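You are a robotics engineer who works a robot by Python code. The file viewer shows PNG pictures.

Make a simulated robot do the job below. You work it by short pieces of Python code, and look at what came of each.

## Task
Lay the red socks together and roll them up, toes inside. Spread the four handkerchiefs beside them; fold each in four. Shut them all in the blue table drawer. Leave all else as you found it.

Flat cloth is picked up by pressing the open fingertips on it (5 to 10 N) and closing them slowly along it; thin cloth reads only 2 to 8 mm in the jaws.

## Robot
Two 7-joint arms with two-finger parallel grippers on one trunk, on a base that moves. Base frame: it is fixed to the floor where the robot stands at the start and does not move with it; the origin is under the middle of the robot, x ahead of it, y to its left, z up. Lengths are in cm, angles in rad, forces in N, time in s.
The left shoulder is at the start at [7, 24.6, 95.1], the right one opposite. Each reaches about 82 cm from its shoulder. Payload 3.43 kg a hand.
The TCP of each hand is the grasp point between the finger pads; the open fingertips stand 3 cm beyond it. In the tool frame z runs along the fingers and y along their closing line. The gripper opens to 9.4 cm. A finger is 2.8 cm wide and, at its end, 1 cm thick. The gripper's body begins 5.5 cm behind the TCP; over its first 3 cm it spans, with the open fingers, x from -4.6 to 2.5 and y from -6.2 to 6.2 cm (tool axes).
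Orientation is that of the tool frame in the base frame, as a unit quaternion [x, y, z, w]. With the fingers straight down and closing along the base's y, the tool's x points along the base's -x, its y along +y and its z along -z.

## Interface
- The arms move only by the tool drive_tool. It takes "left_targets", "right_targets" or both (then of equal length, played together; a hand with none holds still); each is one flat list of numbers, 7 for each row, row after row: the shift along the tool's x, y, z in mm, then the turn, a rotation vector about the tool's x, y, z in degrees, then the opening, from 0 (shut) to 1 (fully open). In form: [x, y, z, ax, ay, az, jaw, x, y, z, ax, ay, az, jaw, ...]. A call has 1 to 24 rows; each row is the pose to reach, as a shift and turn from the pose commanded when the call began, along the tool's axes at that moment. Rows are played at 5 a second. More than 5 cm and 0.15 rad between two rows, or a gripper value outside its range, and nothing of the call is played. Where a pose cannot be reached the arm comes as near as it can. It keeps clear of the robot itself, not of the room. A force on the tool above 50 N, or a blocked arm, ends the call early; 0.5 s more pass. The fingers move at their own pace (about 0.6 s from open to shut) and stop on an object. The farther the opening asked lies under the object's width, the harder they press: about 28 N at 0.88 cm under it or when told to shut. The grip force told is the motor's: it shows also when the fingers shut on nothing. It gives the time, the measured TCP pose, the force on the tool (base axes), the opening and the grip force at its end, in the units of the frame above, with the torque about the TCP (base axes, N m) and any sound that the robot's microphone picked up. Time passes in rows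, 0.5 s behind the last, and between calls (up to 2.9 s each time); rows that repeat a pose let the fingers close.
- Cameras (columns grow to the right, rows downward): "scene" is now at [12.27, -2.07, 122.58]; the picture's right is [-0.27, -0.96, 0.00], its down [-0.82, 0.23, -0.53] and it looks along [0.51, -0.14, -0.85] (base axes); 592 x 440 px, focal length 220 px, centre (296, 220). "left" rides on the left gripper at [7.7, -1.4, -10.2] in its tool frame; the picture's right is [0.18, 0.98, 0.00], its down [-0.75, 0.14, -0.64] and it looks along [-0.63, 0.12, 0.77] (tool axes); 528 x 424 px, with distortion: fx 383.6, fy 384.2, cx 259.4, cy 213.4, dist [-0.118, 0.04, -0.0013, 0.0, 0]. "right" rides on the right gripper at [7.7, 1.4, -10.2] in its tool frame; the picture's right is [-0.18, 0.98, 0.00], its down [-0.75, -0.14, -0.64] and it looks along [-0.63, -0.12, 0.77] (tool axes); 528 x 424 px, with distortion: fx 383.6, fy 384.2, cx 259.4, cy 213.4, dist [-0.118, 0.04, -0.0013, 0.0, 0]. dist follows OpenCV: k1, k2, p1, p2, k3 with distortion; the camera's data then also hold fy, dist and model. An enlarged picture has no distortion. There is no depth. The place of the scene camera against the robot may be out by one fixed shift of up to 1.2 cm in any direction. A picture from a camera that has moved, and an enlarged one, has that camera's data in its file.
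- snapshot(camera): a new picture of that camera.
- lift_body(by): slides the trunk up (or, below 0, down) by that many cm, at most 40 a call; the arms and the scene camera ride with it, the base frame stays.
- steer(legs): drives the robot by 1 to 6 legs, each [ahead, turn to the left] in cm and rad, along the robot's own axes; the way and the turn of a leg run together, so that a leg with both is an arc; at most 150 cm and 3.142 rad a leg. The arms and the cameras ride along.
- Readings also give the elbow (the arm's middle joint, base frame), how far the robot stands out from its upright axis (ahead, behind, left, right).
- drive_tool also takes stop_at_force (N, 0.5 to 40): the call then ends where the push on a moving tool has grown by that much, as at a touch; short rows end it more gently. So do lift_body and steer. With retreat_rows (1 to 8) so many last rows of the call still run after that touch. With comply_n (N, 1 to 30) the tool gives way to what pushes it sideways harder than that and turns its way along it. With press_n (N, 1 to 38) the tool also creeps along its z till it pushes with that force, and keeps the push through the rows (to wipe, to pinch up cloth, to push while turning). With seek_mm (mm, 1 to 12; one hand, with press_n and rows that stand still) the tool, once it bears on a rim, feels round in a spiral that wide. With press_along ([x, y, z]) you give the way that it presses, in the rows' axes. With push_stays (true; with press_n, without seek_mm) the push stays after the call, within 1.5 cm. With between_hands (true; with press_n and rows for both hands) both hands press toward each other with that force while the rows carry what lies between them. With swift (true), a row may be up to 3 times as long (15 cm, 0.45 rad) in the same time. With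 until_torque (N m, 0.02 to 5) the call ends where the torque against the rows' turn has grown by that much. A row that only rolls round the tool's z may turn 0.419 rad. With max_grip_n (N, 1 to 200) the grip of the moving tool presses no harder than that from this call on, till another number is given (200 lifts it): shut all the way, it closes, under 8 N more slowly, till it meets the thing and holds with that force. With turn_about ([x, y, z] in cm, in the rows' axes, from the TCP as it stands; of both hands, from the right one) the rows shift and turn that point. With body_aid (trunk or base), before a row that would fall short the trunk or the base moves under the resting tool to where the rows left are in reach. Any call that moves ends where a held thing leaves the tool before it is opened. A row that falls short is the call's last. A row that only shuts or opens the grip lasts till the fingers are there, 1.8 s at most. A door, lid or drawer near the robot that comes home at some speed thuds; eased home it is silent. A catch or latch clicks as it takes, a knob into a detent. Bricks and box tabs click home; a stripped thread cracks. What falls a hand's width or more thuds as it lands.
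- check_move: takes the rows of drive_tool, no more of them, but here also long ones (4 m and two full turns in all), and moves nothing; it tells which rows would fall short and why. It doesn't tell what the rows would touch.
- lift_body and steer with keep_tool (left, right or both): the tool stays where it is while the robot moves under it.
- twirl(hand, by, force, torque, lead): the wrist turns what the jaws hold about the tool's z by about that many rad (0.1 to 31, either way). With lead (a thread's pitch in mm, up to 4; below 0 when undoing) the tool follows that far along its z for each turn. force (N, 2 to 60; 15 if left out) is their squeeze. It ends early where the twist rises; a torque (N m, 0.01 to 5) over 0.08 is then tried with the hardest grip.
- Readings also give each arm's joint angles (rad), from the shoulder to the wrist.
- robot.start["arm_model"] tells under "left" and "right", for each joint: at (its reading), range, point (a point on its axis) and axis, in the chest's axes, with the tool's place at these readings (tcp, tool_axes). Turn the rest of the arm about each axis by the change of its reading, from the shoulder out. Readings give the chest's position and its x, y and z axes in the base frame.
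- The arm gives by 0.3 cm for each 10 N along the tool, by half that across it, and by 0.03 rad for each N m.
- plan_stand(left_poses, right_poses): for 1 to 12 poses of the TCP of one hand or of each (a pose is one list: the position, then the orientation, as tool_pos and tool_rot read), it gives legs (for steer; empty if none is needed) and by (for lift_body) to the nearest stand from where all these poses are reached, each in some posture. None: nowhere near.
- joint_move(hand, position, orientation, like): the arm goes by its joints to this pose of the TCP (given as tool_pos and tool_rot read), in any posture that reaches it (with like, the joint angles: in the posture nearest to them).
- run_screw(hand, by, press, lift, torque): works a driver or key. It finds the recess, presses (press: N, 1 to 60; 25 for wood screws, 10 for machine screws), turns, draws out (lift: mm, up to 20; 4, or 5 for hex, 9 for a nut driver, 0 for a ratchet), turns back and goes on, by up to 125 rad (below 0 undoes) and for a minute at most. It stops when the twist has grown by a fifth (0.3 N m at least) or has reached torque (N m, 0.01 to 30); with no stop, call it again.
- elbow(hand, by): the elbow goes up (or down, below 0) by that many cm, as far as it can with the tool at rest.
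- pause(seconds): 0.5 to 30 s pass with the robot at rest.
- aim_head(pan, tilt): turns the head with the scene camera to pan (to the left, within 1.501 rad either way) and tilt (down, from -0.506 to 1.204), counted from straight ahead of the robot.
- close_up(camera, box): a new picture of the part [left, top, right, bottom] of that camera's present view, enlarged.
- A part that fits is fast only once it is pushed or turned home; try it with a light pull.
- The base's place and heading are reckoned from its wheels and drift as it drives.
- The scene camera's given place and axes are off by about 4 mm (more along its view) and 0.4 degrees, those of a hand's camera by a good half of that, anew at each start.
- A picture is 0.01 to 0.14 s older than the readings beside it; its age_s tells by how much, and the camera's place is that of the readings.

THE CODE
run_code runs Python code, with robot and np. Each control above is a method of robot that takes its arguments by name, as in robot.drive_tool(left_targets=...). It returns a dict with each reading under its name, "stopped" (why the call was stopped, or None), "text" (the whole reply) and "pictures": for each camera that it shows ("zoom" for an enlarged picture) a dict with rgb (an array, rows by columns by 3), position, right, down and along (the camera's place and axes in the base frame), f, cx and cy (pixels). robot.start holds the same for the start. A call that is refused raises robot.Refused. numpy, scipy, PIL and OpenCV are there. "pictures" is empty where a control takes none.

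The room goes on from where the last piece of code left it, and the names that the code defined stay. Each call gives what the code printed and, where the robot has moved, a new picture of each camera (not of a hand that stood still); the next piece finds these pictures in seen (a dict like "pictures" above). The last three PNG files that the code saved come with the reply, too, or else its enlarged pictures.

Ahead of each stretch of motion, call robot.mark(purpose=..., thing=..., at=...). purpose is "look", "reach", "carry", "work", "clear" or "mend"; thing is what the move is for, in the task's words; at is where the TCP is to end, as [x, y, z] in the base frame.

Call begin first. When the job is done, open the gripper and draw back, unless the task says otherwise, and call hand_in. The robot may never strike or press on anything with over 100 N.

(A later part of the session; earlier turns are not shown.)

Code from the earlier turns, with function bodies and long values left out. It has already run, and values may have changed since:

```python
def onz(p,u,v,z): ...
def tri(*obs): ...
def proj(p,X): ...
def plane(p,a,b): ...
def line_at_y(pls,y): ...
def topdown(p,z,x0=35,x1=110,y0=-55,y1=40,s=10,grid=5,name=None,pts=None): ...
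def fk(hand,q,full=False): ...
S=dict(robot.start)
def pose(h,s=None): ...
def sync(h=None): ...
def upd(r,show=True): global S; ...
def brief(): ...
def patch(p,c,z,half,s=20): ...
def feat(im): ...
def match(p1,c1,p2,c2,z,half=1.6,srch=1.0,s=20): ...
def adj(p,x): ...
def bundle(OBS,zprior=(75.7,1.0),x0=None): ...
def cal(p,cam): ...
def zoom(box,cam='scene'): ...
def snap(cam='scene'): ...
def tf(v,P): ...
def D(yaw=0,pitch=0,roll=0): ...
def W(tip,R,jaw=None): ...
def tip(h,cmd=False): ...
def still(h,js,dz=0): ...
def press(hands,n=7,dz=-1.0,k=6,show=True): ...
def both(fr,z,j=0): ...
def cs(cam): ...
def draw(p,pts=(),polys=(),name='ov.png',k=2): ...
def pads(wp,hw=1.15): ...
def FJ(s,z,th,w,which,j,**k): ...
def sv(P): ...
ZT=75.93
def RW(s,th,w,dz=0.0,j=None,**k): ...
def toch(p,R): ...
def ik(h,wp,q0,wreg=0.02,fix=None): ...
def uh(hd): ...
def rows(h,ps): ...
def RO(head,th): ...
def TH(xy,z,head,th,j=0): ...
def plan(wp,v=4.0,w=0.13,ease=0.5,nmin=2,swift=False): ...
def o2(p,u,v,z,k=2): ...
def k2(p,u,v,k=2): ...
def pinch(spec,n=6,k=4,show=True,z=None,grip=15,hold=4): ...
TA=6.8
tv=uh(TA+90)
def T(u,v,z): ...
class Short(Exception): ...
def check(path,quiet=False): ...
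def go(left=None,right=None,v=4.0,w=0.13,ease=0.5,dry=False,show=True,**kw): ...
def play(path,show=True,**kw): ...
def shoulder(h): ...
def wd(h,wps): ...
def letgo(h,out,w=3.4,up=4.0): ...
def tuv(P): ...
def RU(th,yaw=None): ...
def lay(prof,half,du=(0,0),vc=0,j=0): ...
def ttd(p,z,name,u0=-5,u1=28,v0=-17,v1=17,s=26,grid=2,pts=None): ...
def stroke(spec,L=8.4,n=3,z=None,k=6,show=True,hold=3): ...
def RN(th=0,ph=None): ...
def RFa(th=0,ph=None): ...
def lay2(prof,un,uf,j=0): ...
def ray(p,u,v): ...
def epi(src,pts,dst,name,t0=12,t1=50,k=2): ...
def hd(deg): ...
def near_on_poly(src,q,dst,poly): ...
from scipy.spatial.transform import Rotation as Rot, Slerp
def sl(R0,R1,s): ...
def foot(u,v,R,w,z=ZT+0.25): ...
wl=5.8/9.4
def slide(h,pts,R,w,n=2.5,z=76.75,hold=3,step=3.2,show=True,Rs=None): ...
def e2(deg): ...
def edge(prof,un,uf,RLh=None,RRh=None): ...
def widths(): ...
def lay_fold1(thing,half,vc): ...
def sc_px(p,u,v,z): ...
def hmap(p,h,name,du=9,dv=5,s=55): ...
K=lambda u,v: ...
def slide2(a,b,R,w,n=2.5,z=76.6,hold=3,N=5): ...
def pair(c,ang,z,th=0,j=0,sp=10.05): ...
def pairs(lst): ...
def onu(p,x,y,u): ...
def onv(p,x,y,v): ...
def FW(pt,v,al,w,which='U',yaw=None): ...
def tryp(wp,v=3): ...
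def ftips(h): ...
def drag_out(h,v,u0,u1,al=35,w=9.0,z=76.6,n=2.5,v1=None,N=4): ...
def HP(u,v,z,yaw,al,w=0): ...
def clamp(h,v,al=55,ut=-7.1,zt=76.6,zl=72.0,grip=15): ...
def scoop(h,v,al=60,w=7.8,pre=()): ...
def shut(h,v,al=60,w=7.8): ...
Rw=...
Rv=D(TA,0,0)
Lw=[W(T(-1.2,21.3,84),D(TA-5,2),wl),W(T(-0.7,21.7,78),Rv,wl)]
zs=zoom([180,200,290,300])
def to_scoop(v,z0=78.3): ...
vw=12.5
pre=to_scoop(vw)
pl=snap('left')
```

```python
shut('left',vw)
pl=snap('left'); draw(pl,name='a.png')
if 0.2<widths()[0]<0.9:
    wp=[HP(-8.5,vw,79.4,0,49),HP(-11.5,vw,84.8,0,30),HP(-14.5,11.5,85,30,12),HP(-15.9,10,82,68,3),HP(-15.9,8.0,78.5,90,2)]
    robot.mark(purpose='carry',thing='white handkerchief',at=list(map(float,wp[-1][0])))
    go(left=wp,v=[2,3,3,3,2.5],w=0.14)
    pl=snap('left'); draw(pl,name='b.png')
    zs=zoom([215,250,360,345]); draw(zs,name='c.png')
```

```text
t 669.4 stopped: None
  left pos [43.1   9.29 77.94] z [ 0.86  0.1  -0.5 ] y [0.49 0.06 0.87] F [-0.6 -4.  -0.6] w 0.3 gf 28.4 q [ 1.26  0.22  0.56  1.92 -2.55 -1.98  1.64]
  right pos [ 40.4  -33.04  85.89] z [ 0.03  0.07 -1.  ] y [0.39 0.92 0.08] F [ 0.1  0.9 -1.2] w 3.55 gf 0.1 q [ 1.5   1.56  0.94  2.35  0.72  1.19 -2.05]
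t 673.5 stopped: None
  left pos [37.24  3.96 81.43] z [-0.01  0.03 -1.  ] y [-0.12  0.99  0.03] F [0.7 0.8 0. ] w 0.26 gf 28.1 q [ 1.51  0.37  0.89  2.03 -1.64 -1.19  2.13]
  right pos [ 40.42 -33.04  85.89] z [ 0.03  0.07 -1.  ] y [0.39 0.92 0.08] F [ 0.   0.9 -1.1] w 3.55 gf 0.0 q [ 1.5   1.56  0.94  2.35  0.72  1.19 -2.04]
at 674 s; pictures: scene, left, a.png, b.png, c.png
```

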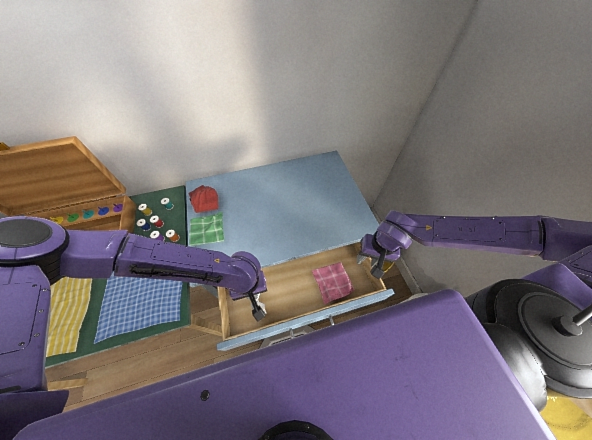

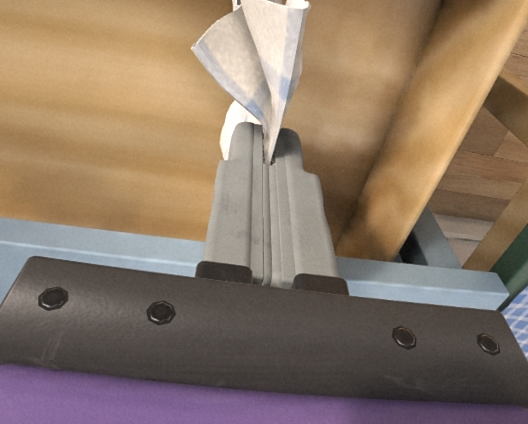

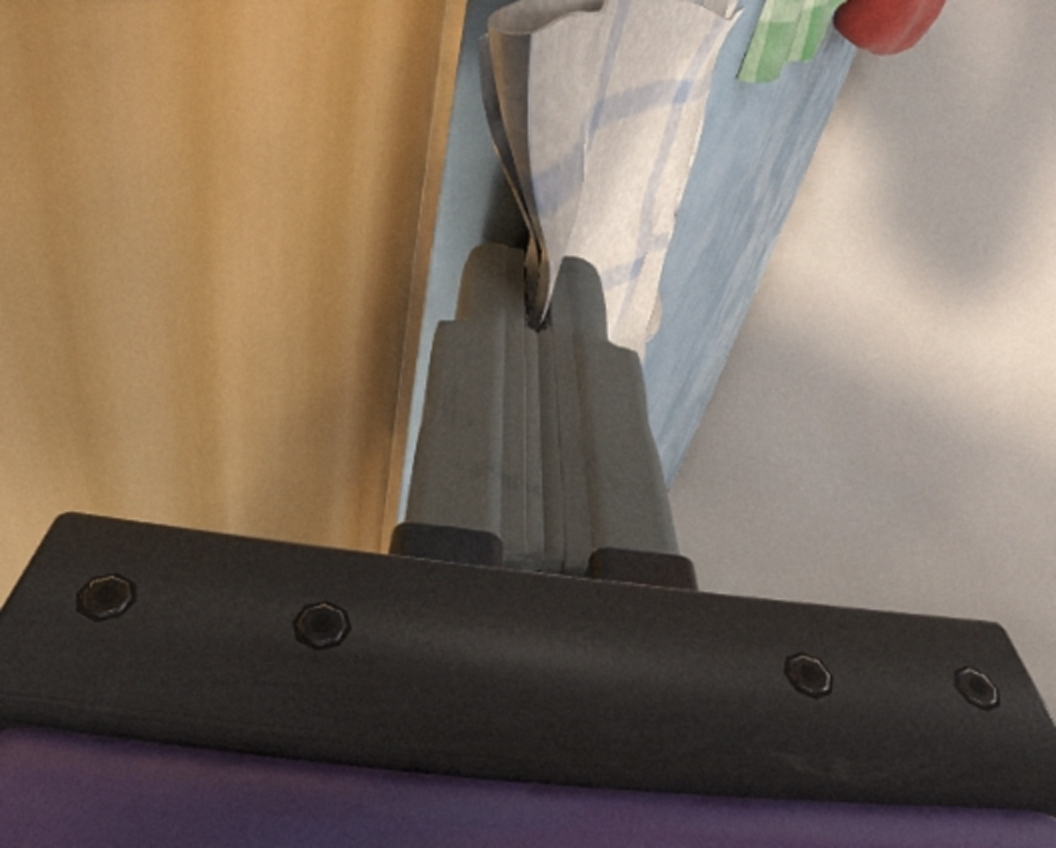

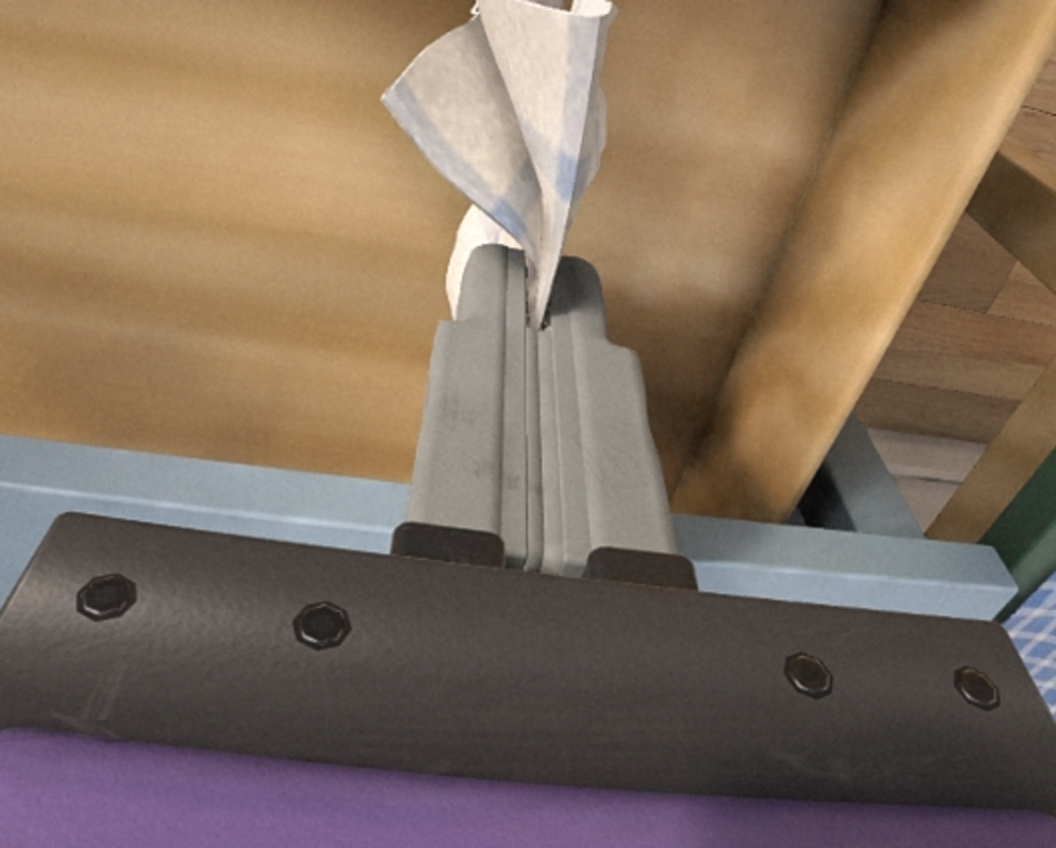

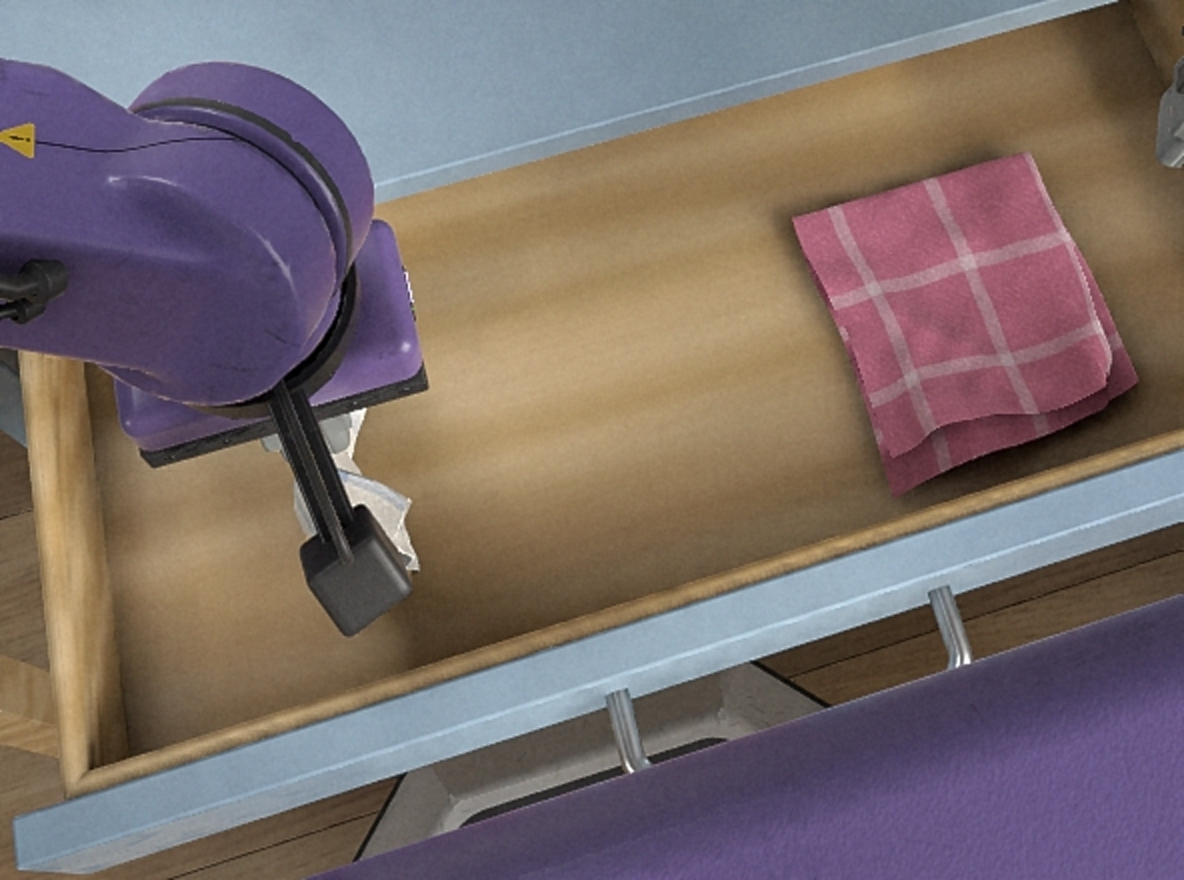

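```python
wp=[HP(-15.9,7.0,76.0,90,5),HP(-15.9,3.4,73.8,90,7),HP(-15.9,-0.9,71.2,90,8),HP(-15.9,-3.9,69.3,90,10),HP(-15.9,-5.4,67.6,90,14),HP(-15.9,-6.3,66.3,90,18)]
robot.mark(purpose='carry',thing='white handkerchief',at=list(map(float,wp[-1][0])))
go(left=wp,v=[2.2,2.4,2.4,2,1.6,1.2],w=0.14)
pl=snap('left'); draw(pl,name='a.png')
zs=zoom([215,250,360,345]); draw(zs,name='c.png')
```

```text
11 rows: left hand would fall short: row 11 (row 11: the arm would meet the robot's body; short by 0.5 cm and 0.017 rad; the last pose is in reach with the trunk moved by -5.0 cm; with body_aid the robot looks for a place from which the rows are in reach)
Traceback (most recent call last):
  File "code249", line 3, in <module>
    go(left=wp,v=[2.2,2.4,2.4,2,1.6,1.2],w=0.14)
    ~~^^^^^^^^^^^^^^^^^^^^^^^^^^^^^^^^^^^^^^^^^^
  File "code56", line 13, in go
    if not check(path,True)['ok']: raise Short('path not in reach')
                                   ^^^^^^^^^^^^^^^^^^^^^^^^^^^^^^^^
Short: path not in reach
at 674 s; pictures: scene
```

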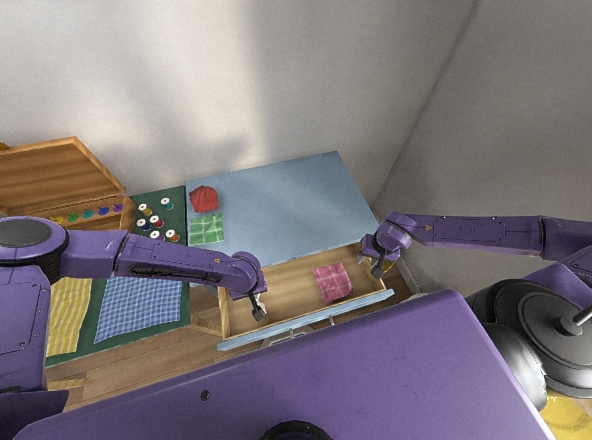

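```python
def layW(al,ve=-6.3,u=-15.9,ze=66.3):
    d=ve+6.3
    return [HP(u,7.0+d,76.0,90,4),HP(u,3.4+d,73.8,90,6),HP(u,-0.9+d,71.2,90,7),HP(u,-3.9+d,69.3,90,8),HP(u,-5.4+d,ze+1.3,90,(8+al)/2),HP(u,ve,ze,90,al)]
def relW(al,ve=-6.3,u=-15.9,ze=66.3):
    return [HP(u,ve-0.3,ze+0.35,90,al-2,2.0),HP(u,ve-1.6,ze+0.9,90,al-6,3.6),HP(u,ve-2.8,ze+2.2,90,al-10,3.6),HP(u,ve-2.8,ze+6,90,0,3.6)]
for al in (14,12,10):
    r=go(left=layW(al)+relW(al),v=2.2,w=0.14,dry=True); 
    if r['ok']: break
print(al)
```

```text
14 rows: every row is in reach
14
at 674 s; pictures: scene
```

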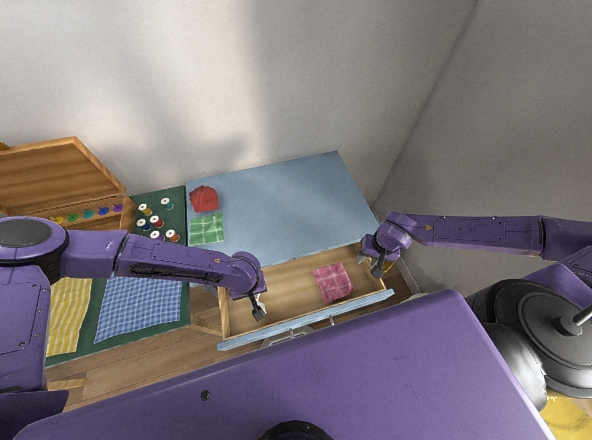

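```python
wp=layW(13)
robot.mark(purpose='carry',thing='white handkerchief',at=list(map(float,wp[-1][0])))
go(left=wp,v=[2.2,2.4,2.4,2,1.6,1.2],w=0.14)
pl=snap('left'); draw(pl,name='a.png')
zs=zoom([215,250,360,345]); draw(zs,name='c.png')
```

```text
t 676.8 stopped: None
  left pos [ 39.06 -10.85  69.44] z [-0.03  0.22 -0.97] y [-0.11  0.97  0.23] F [2.  1.4 4.6] w 0.3 gf 27.7 q [ 1.06 -0.32  0.89  1.05 -1.41 -1.35  2.  ]
  right pos [ 40.39 -33.03  85.9 ] z [ 0.03  0.07 -1.  ] y [0.39 0.92 0.08] F [ 0.1  1.4 -1.4] w 3.55 gf 0.0 q [ 1.5   1.56  0.94  2.34  0.72  1.19 -2.04]
at 677 s; pictures: scene, left, a.png, c.png
```

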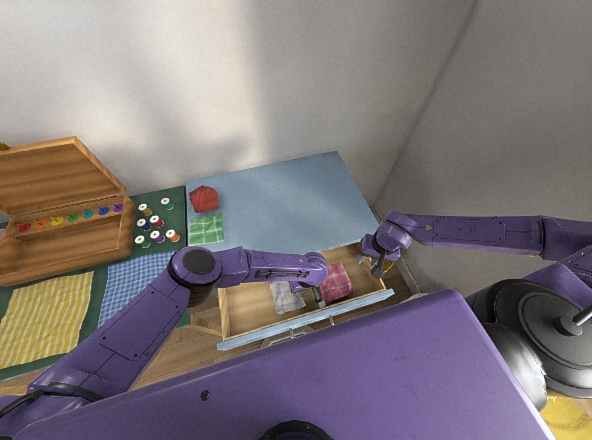

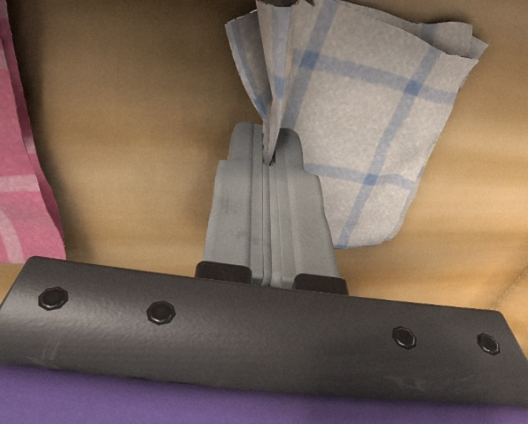

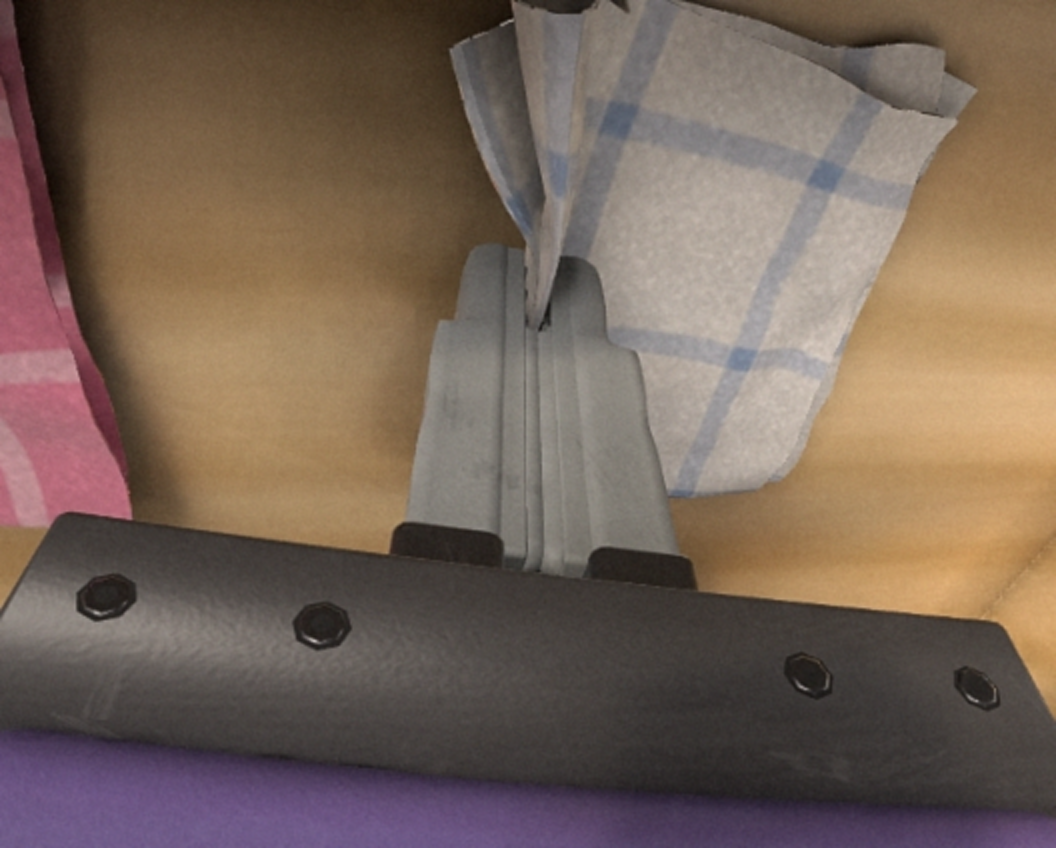

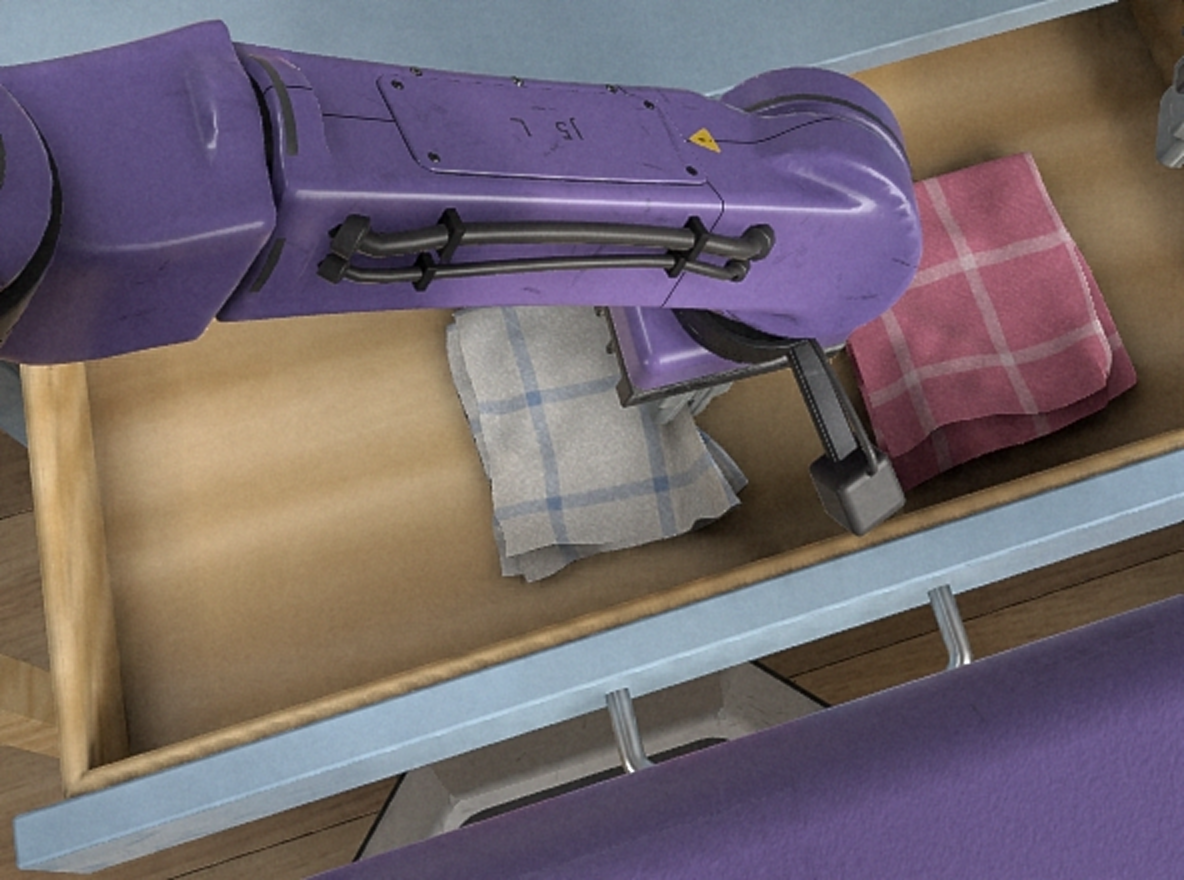

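```python
ZF=66.1
Lw=[HP(-15.9,-6.6,67.0,90,11,2.0),HP(-15.9,-7.9,67.5,90,7,3.4),HP(-15.9,-9.8,68.5,90,2,3.4),HP(-15.9,-9.8,73,90,0,3.6),HP(-13,-3,81,90,0,5),W(T(5,17,83),D(TA,6),wl),W(T(11.4,21,79),D(TA,10),wl)]
print(wd('left',Lw))
robot.mark(purpose='clear',thing='white handkerchief',at=list(map(float,Lw[3][0])))
go(left=Lw[:4],v=[1,1,1.5,2.5],w=0.15,show=False)
robot.mark(purpose='reach',thing='green handkerchief',at=list(map(float,Lw[-1][0])))
go(left=Lw[4:],v=[3.5,4.5,2.8],w=0.15)
zs=zoom([250,250,360,335]); draw(zs,name='c.png')
pl=snap('left'); draw(pl,polys=foot(11.6,21,Rv,5.8,z=ZT+0.5),name='a.png')
ttd(pl,ZT+0.6,'b.png',u0=4,u1=24,v0=11,v1=31,s=40,grid=1,pts=[tuv(tip('left'))])
```

```text
[56.27 55.66 54.96 51.82 44.65 47.22 52.76]
t 682.3 stopped: None
  left pos [62.27 20.26 81.72] z [ 0.17  0.01 -0.99] y [-0.12  0.99 -0.01] F [ 0.1 -0.8 -0.3] w 5.81 gf 0.1 q [ 1.43  0.57  1.09  1.33 -1.44 -1.03  1.17]
  right pos [ 40.4  -33.03  85.9 ] z [ 0.03  0.07 -1.  ] y [0.39 0.92 0.08] F [-0.4  1.1 -0.9] w 3.55 gf 0.1 q [ 1.5   1.56  0.94  2.35  0.72  1.19 -2.04]
at 682 s; pictures: scene, left, c.png, a.png, b.png
```

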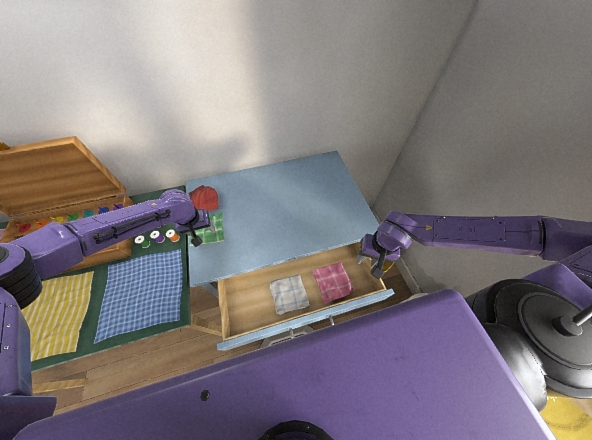

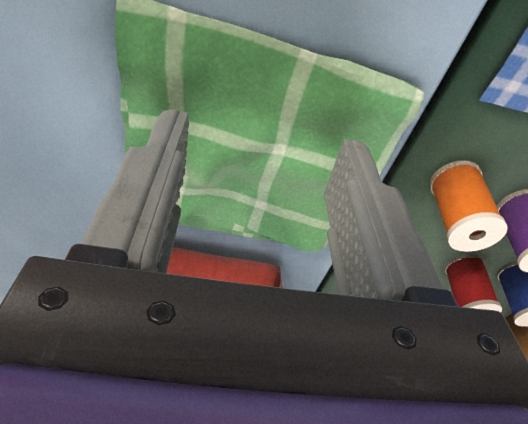

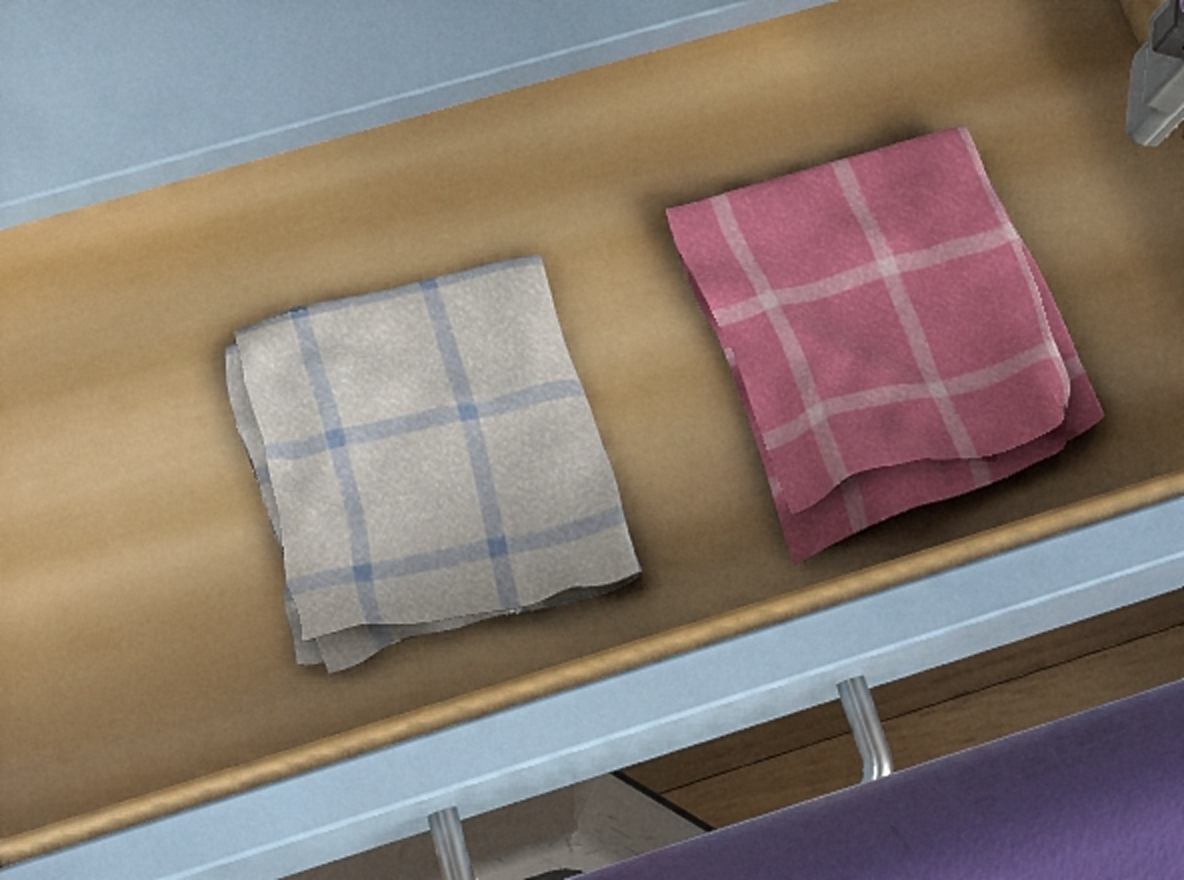

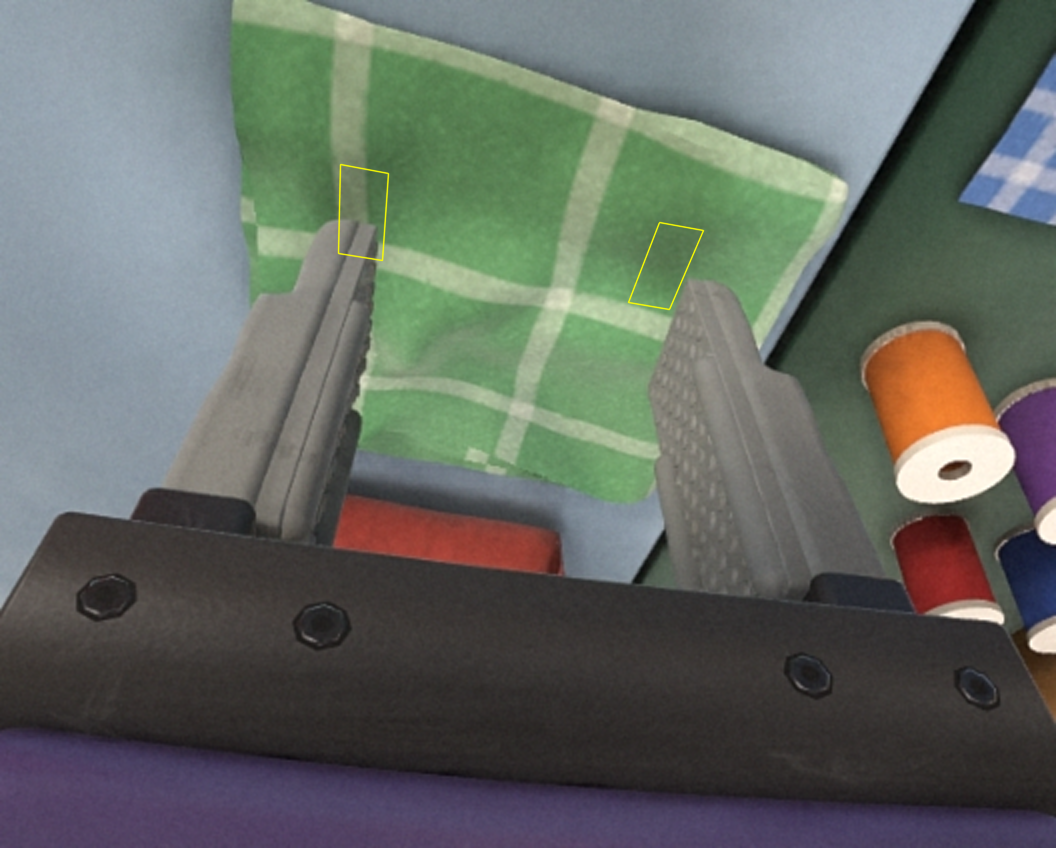

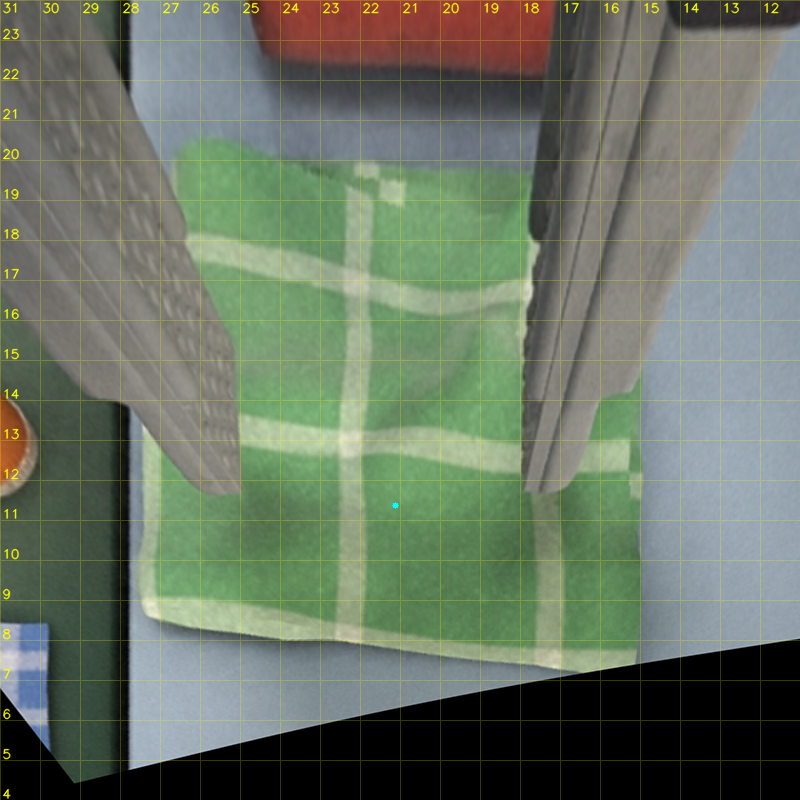

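```python
Rg=D(TA-6,0,0)
go(left=[W(T(11.55,21.2,77.1),Rg,wl)],v=[2],show=False)
robot.mark(purpose='carry',thing='green handkerchief',at=list(map(float,T(-5.95,12.5,79))))
slide('left',[(11.55,21.2),(4,17.2),(-3.3,13.2),(-5.95,12.5)],Rg,wl,z=76.6,step=2.8,Rs=Rv)
pl=snap('left'); draw(pl,pts=[T(-6.5,12.5,ZT),T(-9.7,12.5,ZT+0.3)],name='a.png')
zs=zoom([180,200,290,300]); draw(zs,name='b.png')
```

```text
t 686.3 stopped: None
  left pos [46.54  9.77 79.2 ] z [ 0.   -0.01 -1.  ] y [-0.12  0.99 -0.01] F [2.  0.4 3.3] w 5.7 gf 0.2 q [ 1.52  0.46  0.86  1.77 -1.53 -1.    1.68]
  right pos [ 40.38 -33.04  85.9 ] z [ 0.03  0.07 -1.  ] y [0.39 0.92 0.08] F [-0.7  1.  -1.1] w 3.55 gf 0.0 q [ 1.5   1.56  0.94  2.35  0.72  1.19 -2.04]
at 686 s; pictures: scene, left, a.png, b.png
```

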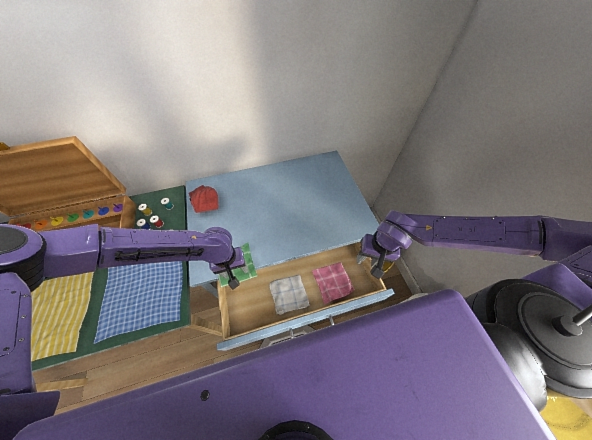

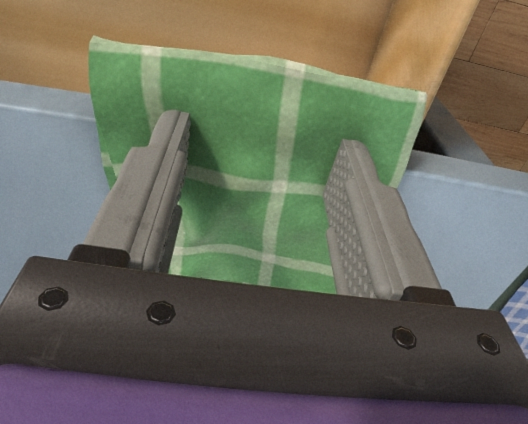

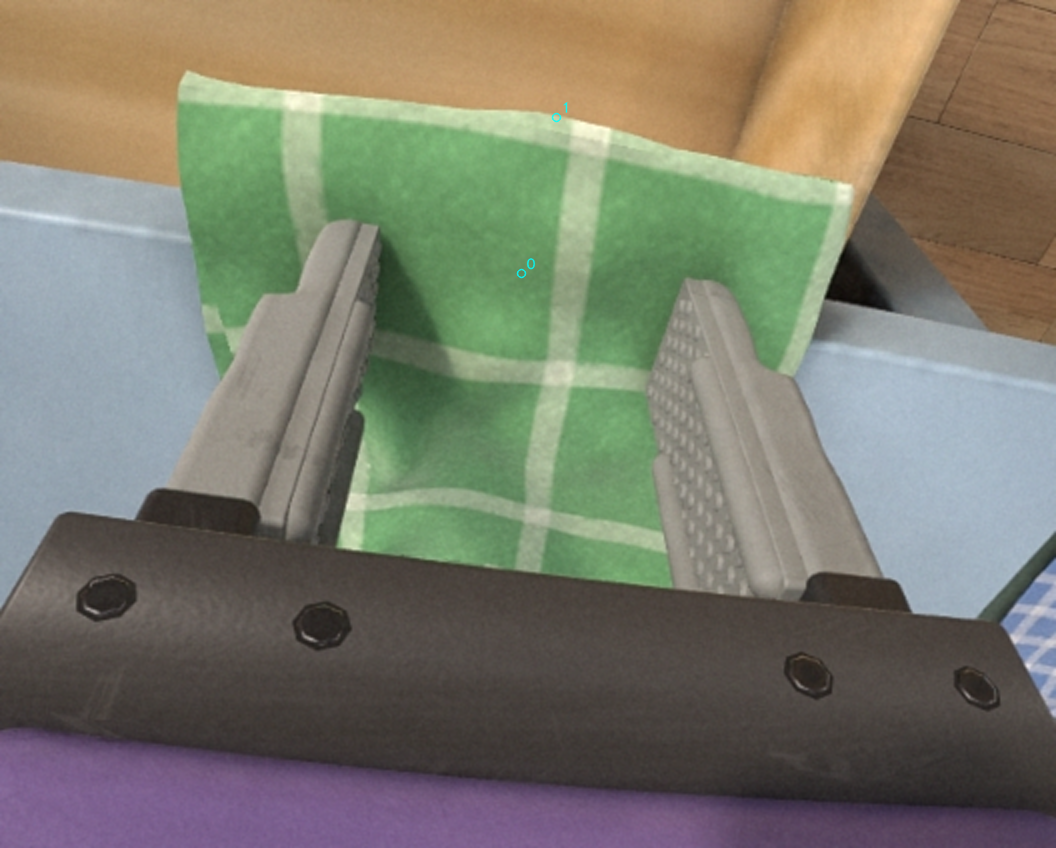

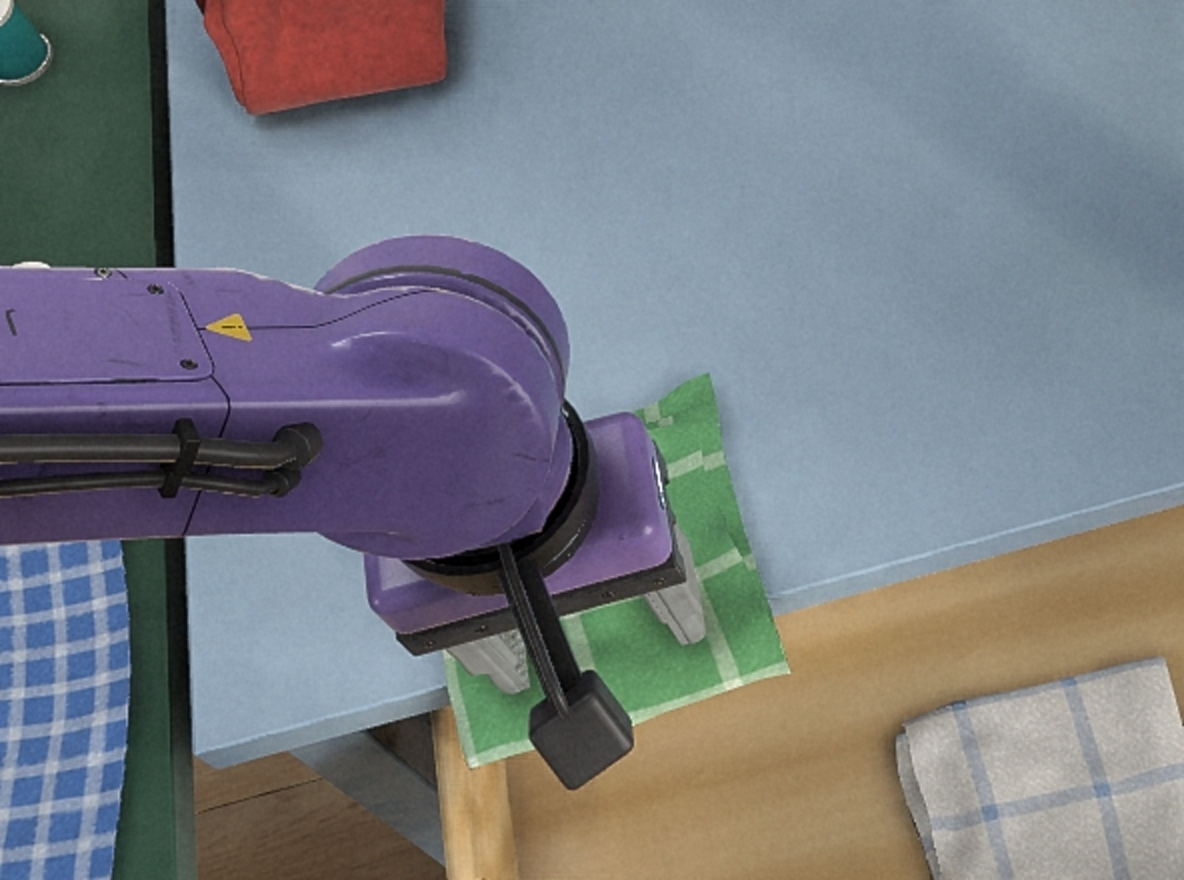

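```python
vg=12.5
robot.mark(purpose='reach',thing='green handkerchief',at=list(map(float,FW((-6.9,76.4),vg,60,0,'C')[0])))
scoop('left',vg,pre=to_scoop(vg))
print(ftips('left'),S['left_force'])
pl=snap('left'); draw(pl,name='a.png')
```

```text
[array([-2.97, 12.47, 82.63]), array([-6.91, 12.48, 75.88])] [-2.1, -3.9, -4.0]
at 691 s; pictures: scene, left, a.png
```

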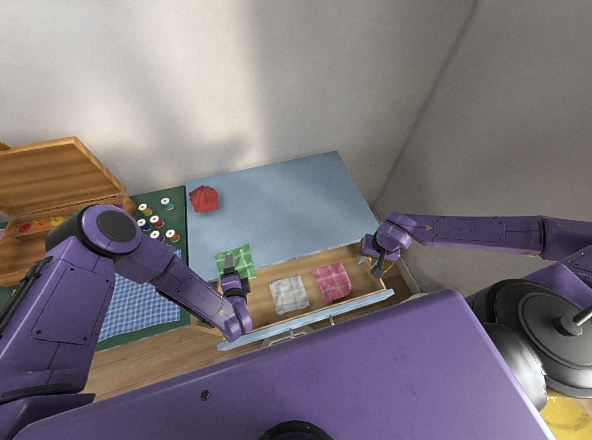

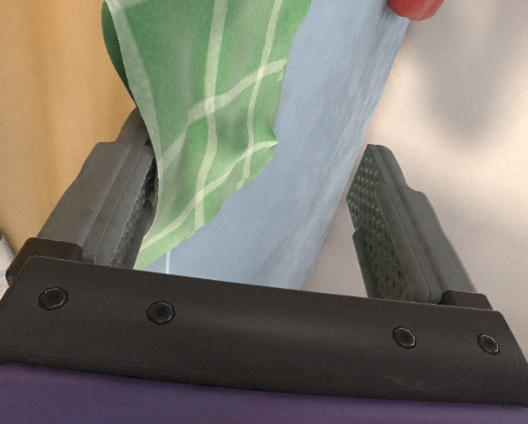

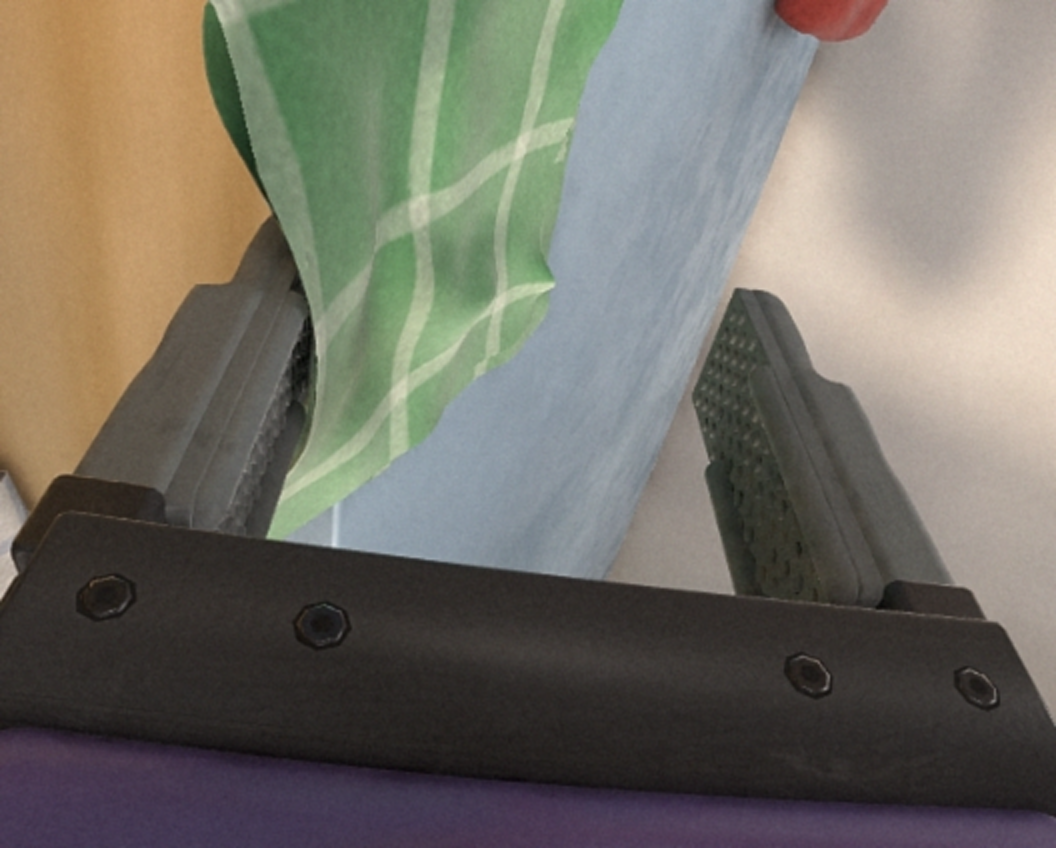

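```python
zl=zoom([80,0,220,200],'left'); draw(zl,name='a.png')
zs=zoom([205,235,270,295]); draw(zs,name='b.png')
```

```text
at 691 s; pictures: a.png, b.png
```

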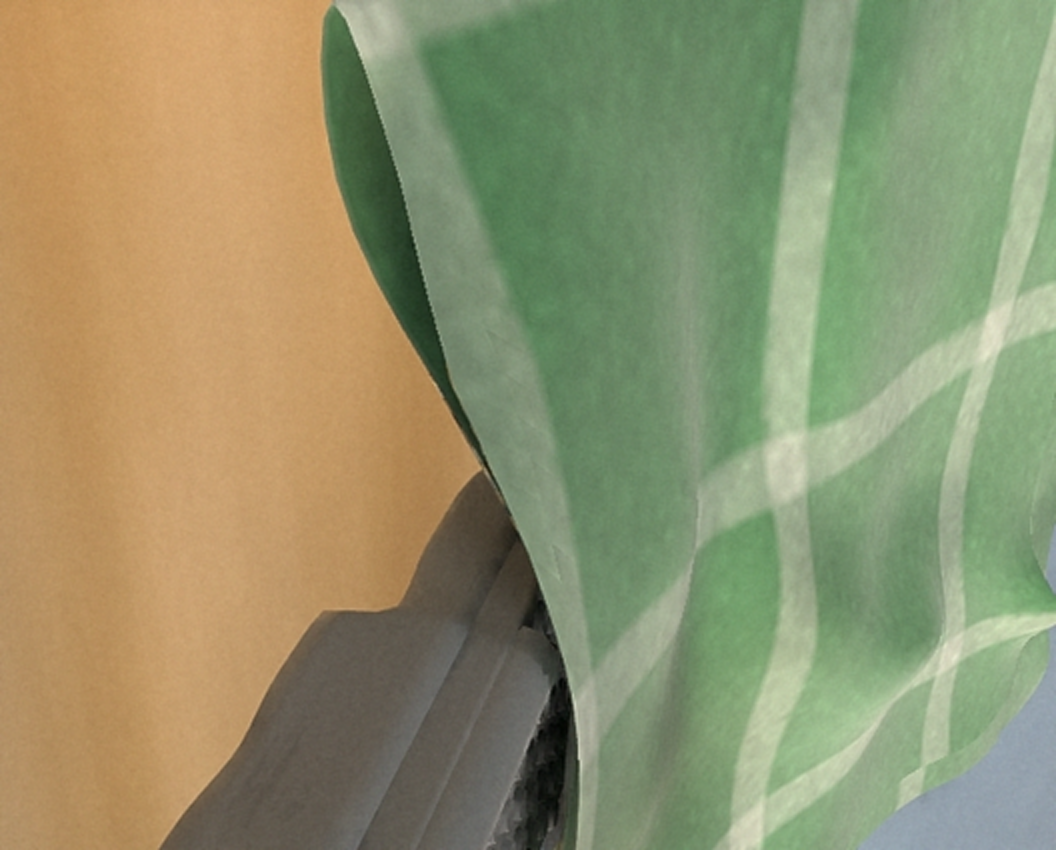

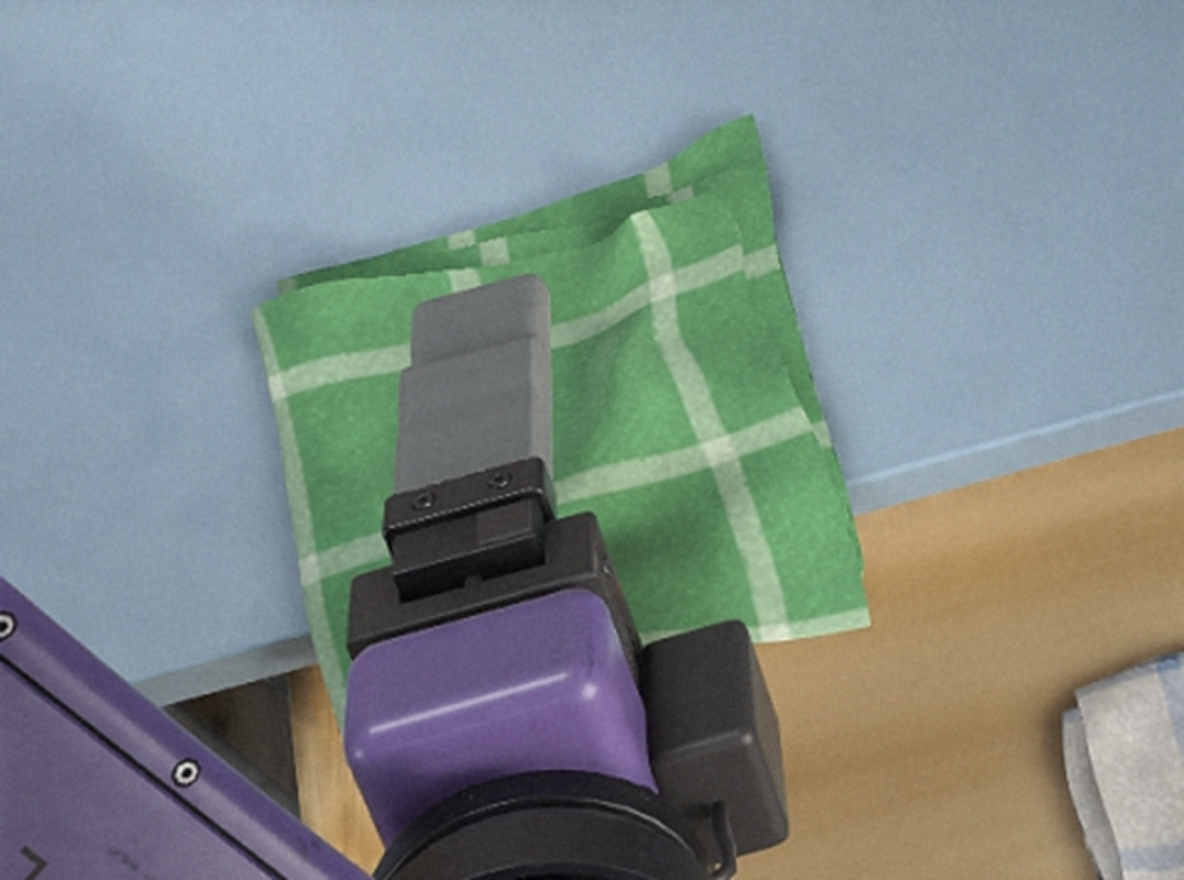

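```python
shut('left',vg)
pl=snap('left'); draw(pl,name='a.png')
if 0.23<widths()[0]<0.9:
    wp=[HP(-8.5,vg,79.4,0,49),HP(-11.5,vg,84.8,0,30),HP(-14.5,11.5,85,30,12),HP(-15.9,9.5,82.3,68,3),HP(-15.9,7.2,79.2,90,2)]
    robot.mark(purpose='carry',thing='green handkerchief',at=list(map(float,wp[-1][0])))
    go(left=wp,v=[2,3,3,3,2.5],w=0.14)
    pl=snap('left'); draw(pl,name='b.png')
    zs=zoom([215,250,360,345]); ttd(zs,ZF+0.6,'c.png',u0=-27,u1=-5,v0=-30,v1=21,s=22,grid=2)
```

```text
t 692.9 stopped: None
  left pos [43.13  9.29 77.89] z [ 0.86  0.1  -0.5 ] y [0.5  0.06 0.86] F [-2.3 -3.5 -3. ] w 0.59 gf 27.9 q [ 1.37  0.01  0.41  1.91 -2.37 -1.96  1.83]
  right pos [ 40.41 -33.03  85.9 ] z [ 0.03  0.07 -1.  ] y [0.39 0.92 0.08] F [-0.4  0.6 -1.4] w 3.55 gf 0.0 q [ 1.5   1.56  0.94  2.35  0.72  1.19 -2.04]
t 698.4 stopped: None
  left pos [37.48  3.07 82.17] z [-0.01  0.04 -1.  ] y [-0.12  0.99  0.04] F [ 1.2  0.9 -0.7] w 0.59 gf 26.9 q [ 1.7   0.18  0.74  2.02 -1.57 -0.97  2.16]
  right pos [ 40.42 -33.05  85.89] z [ 0.03  0.07 -1.  ] y [0.39 0.92 0.08] F [ 0.2  1.  -0.5] w 3.55 gf 0.1 q [ 1.5   1.56  0.94  2.35  0.72  1.19 -2.04]
at 701 s; pictures: scene, left, a.png, b.png, c.png
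```

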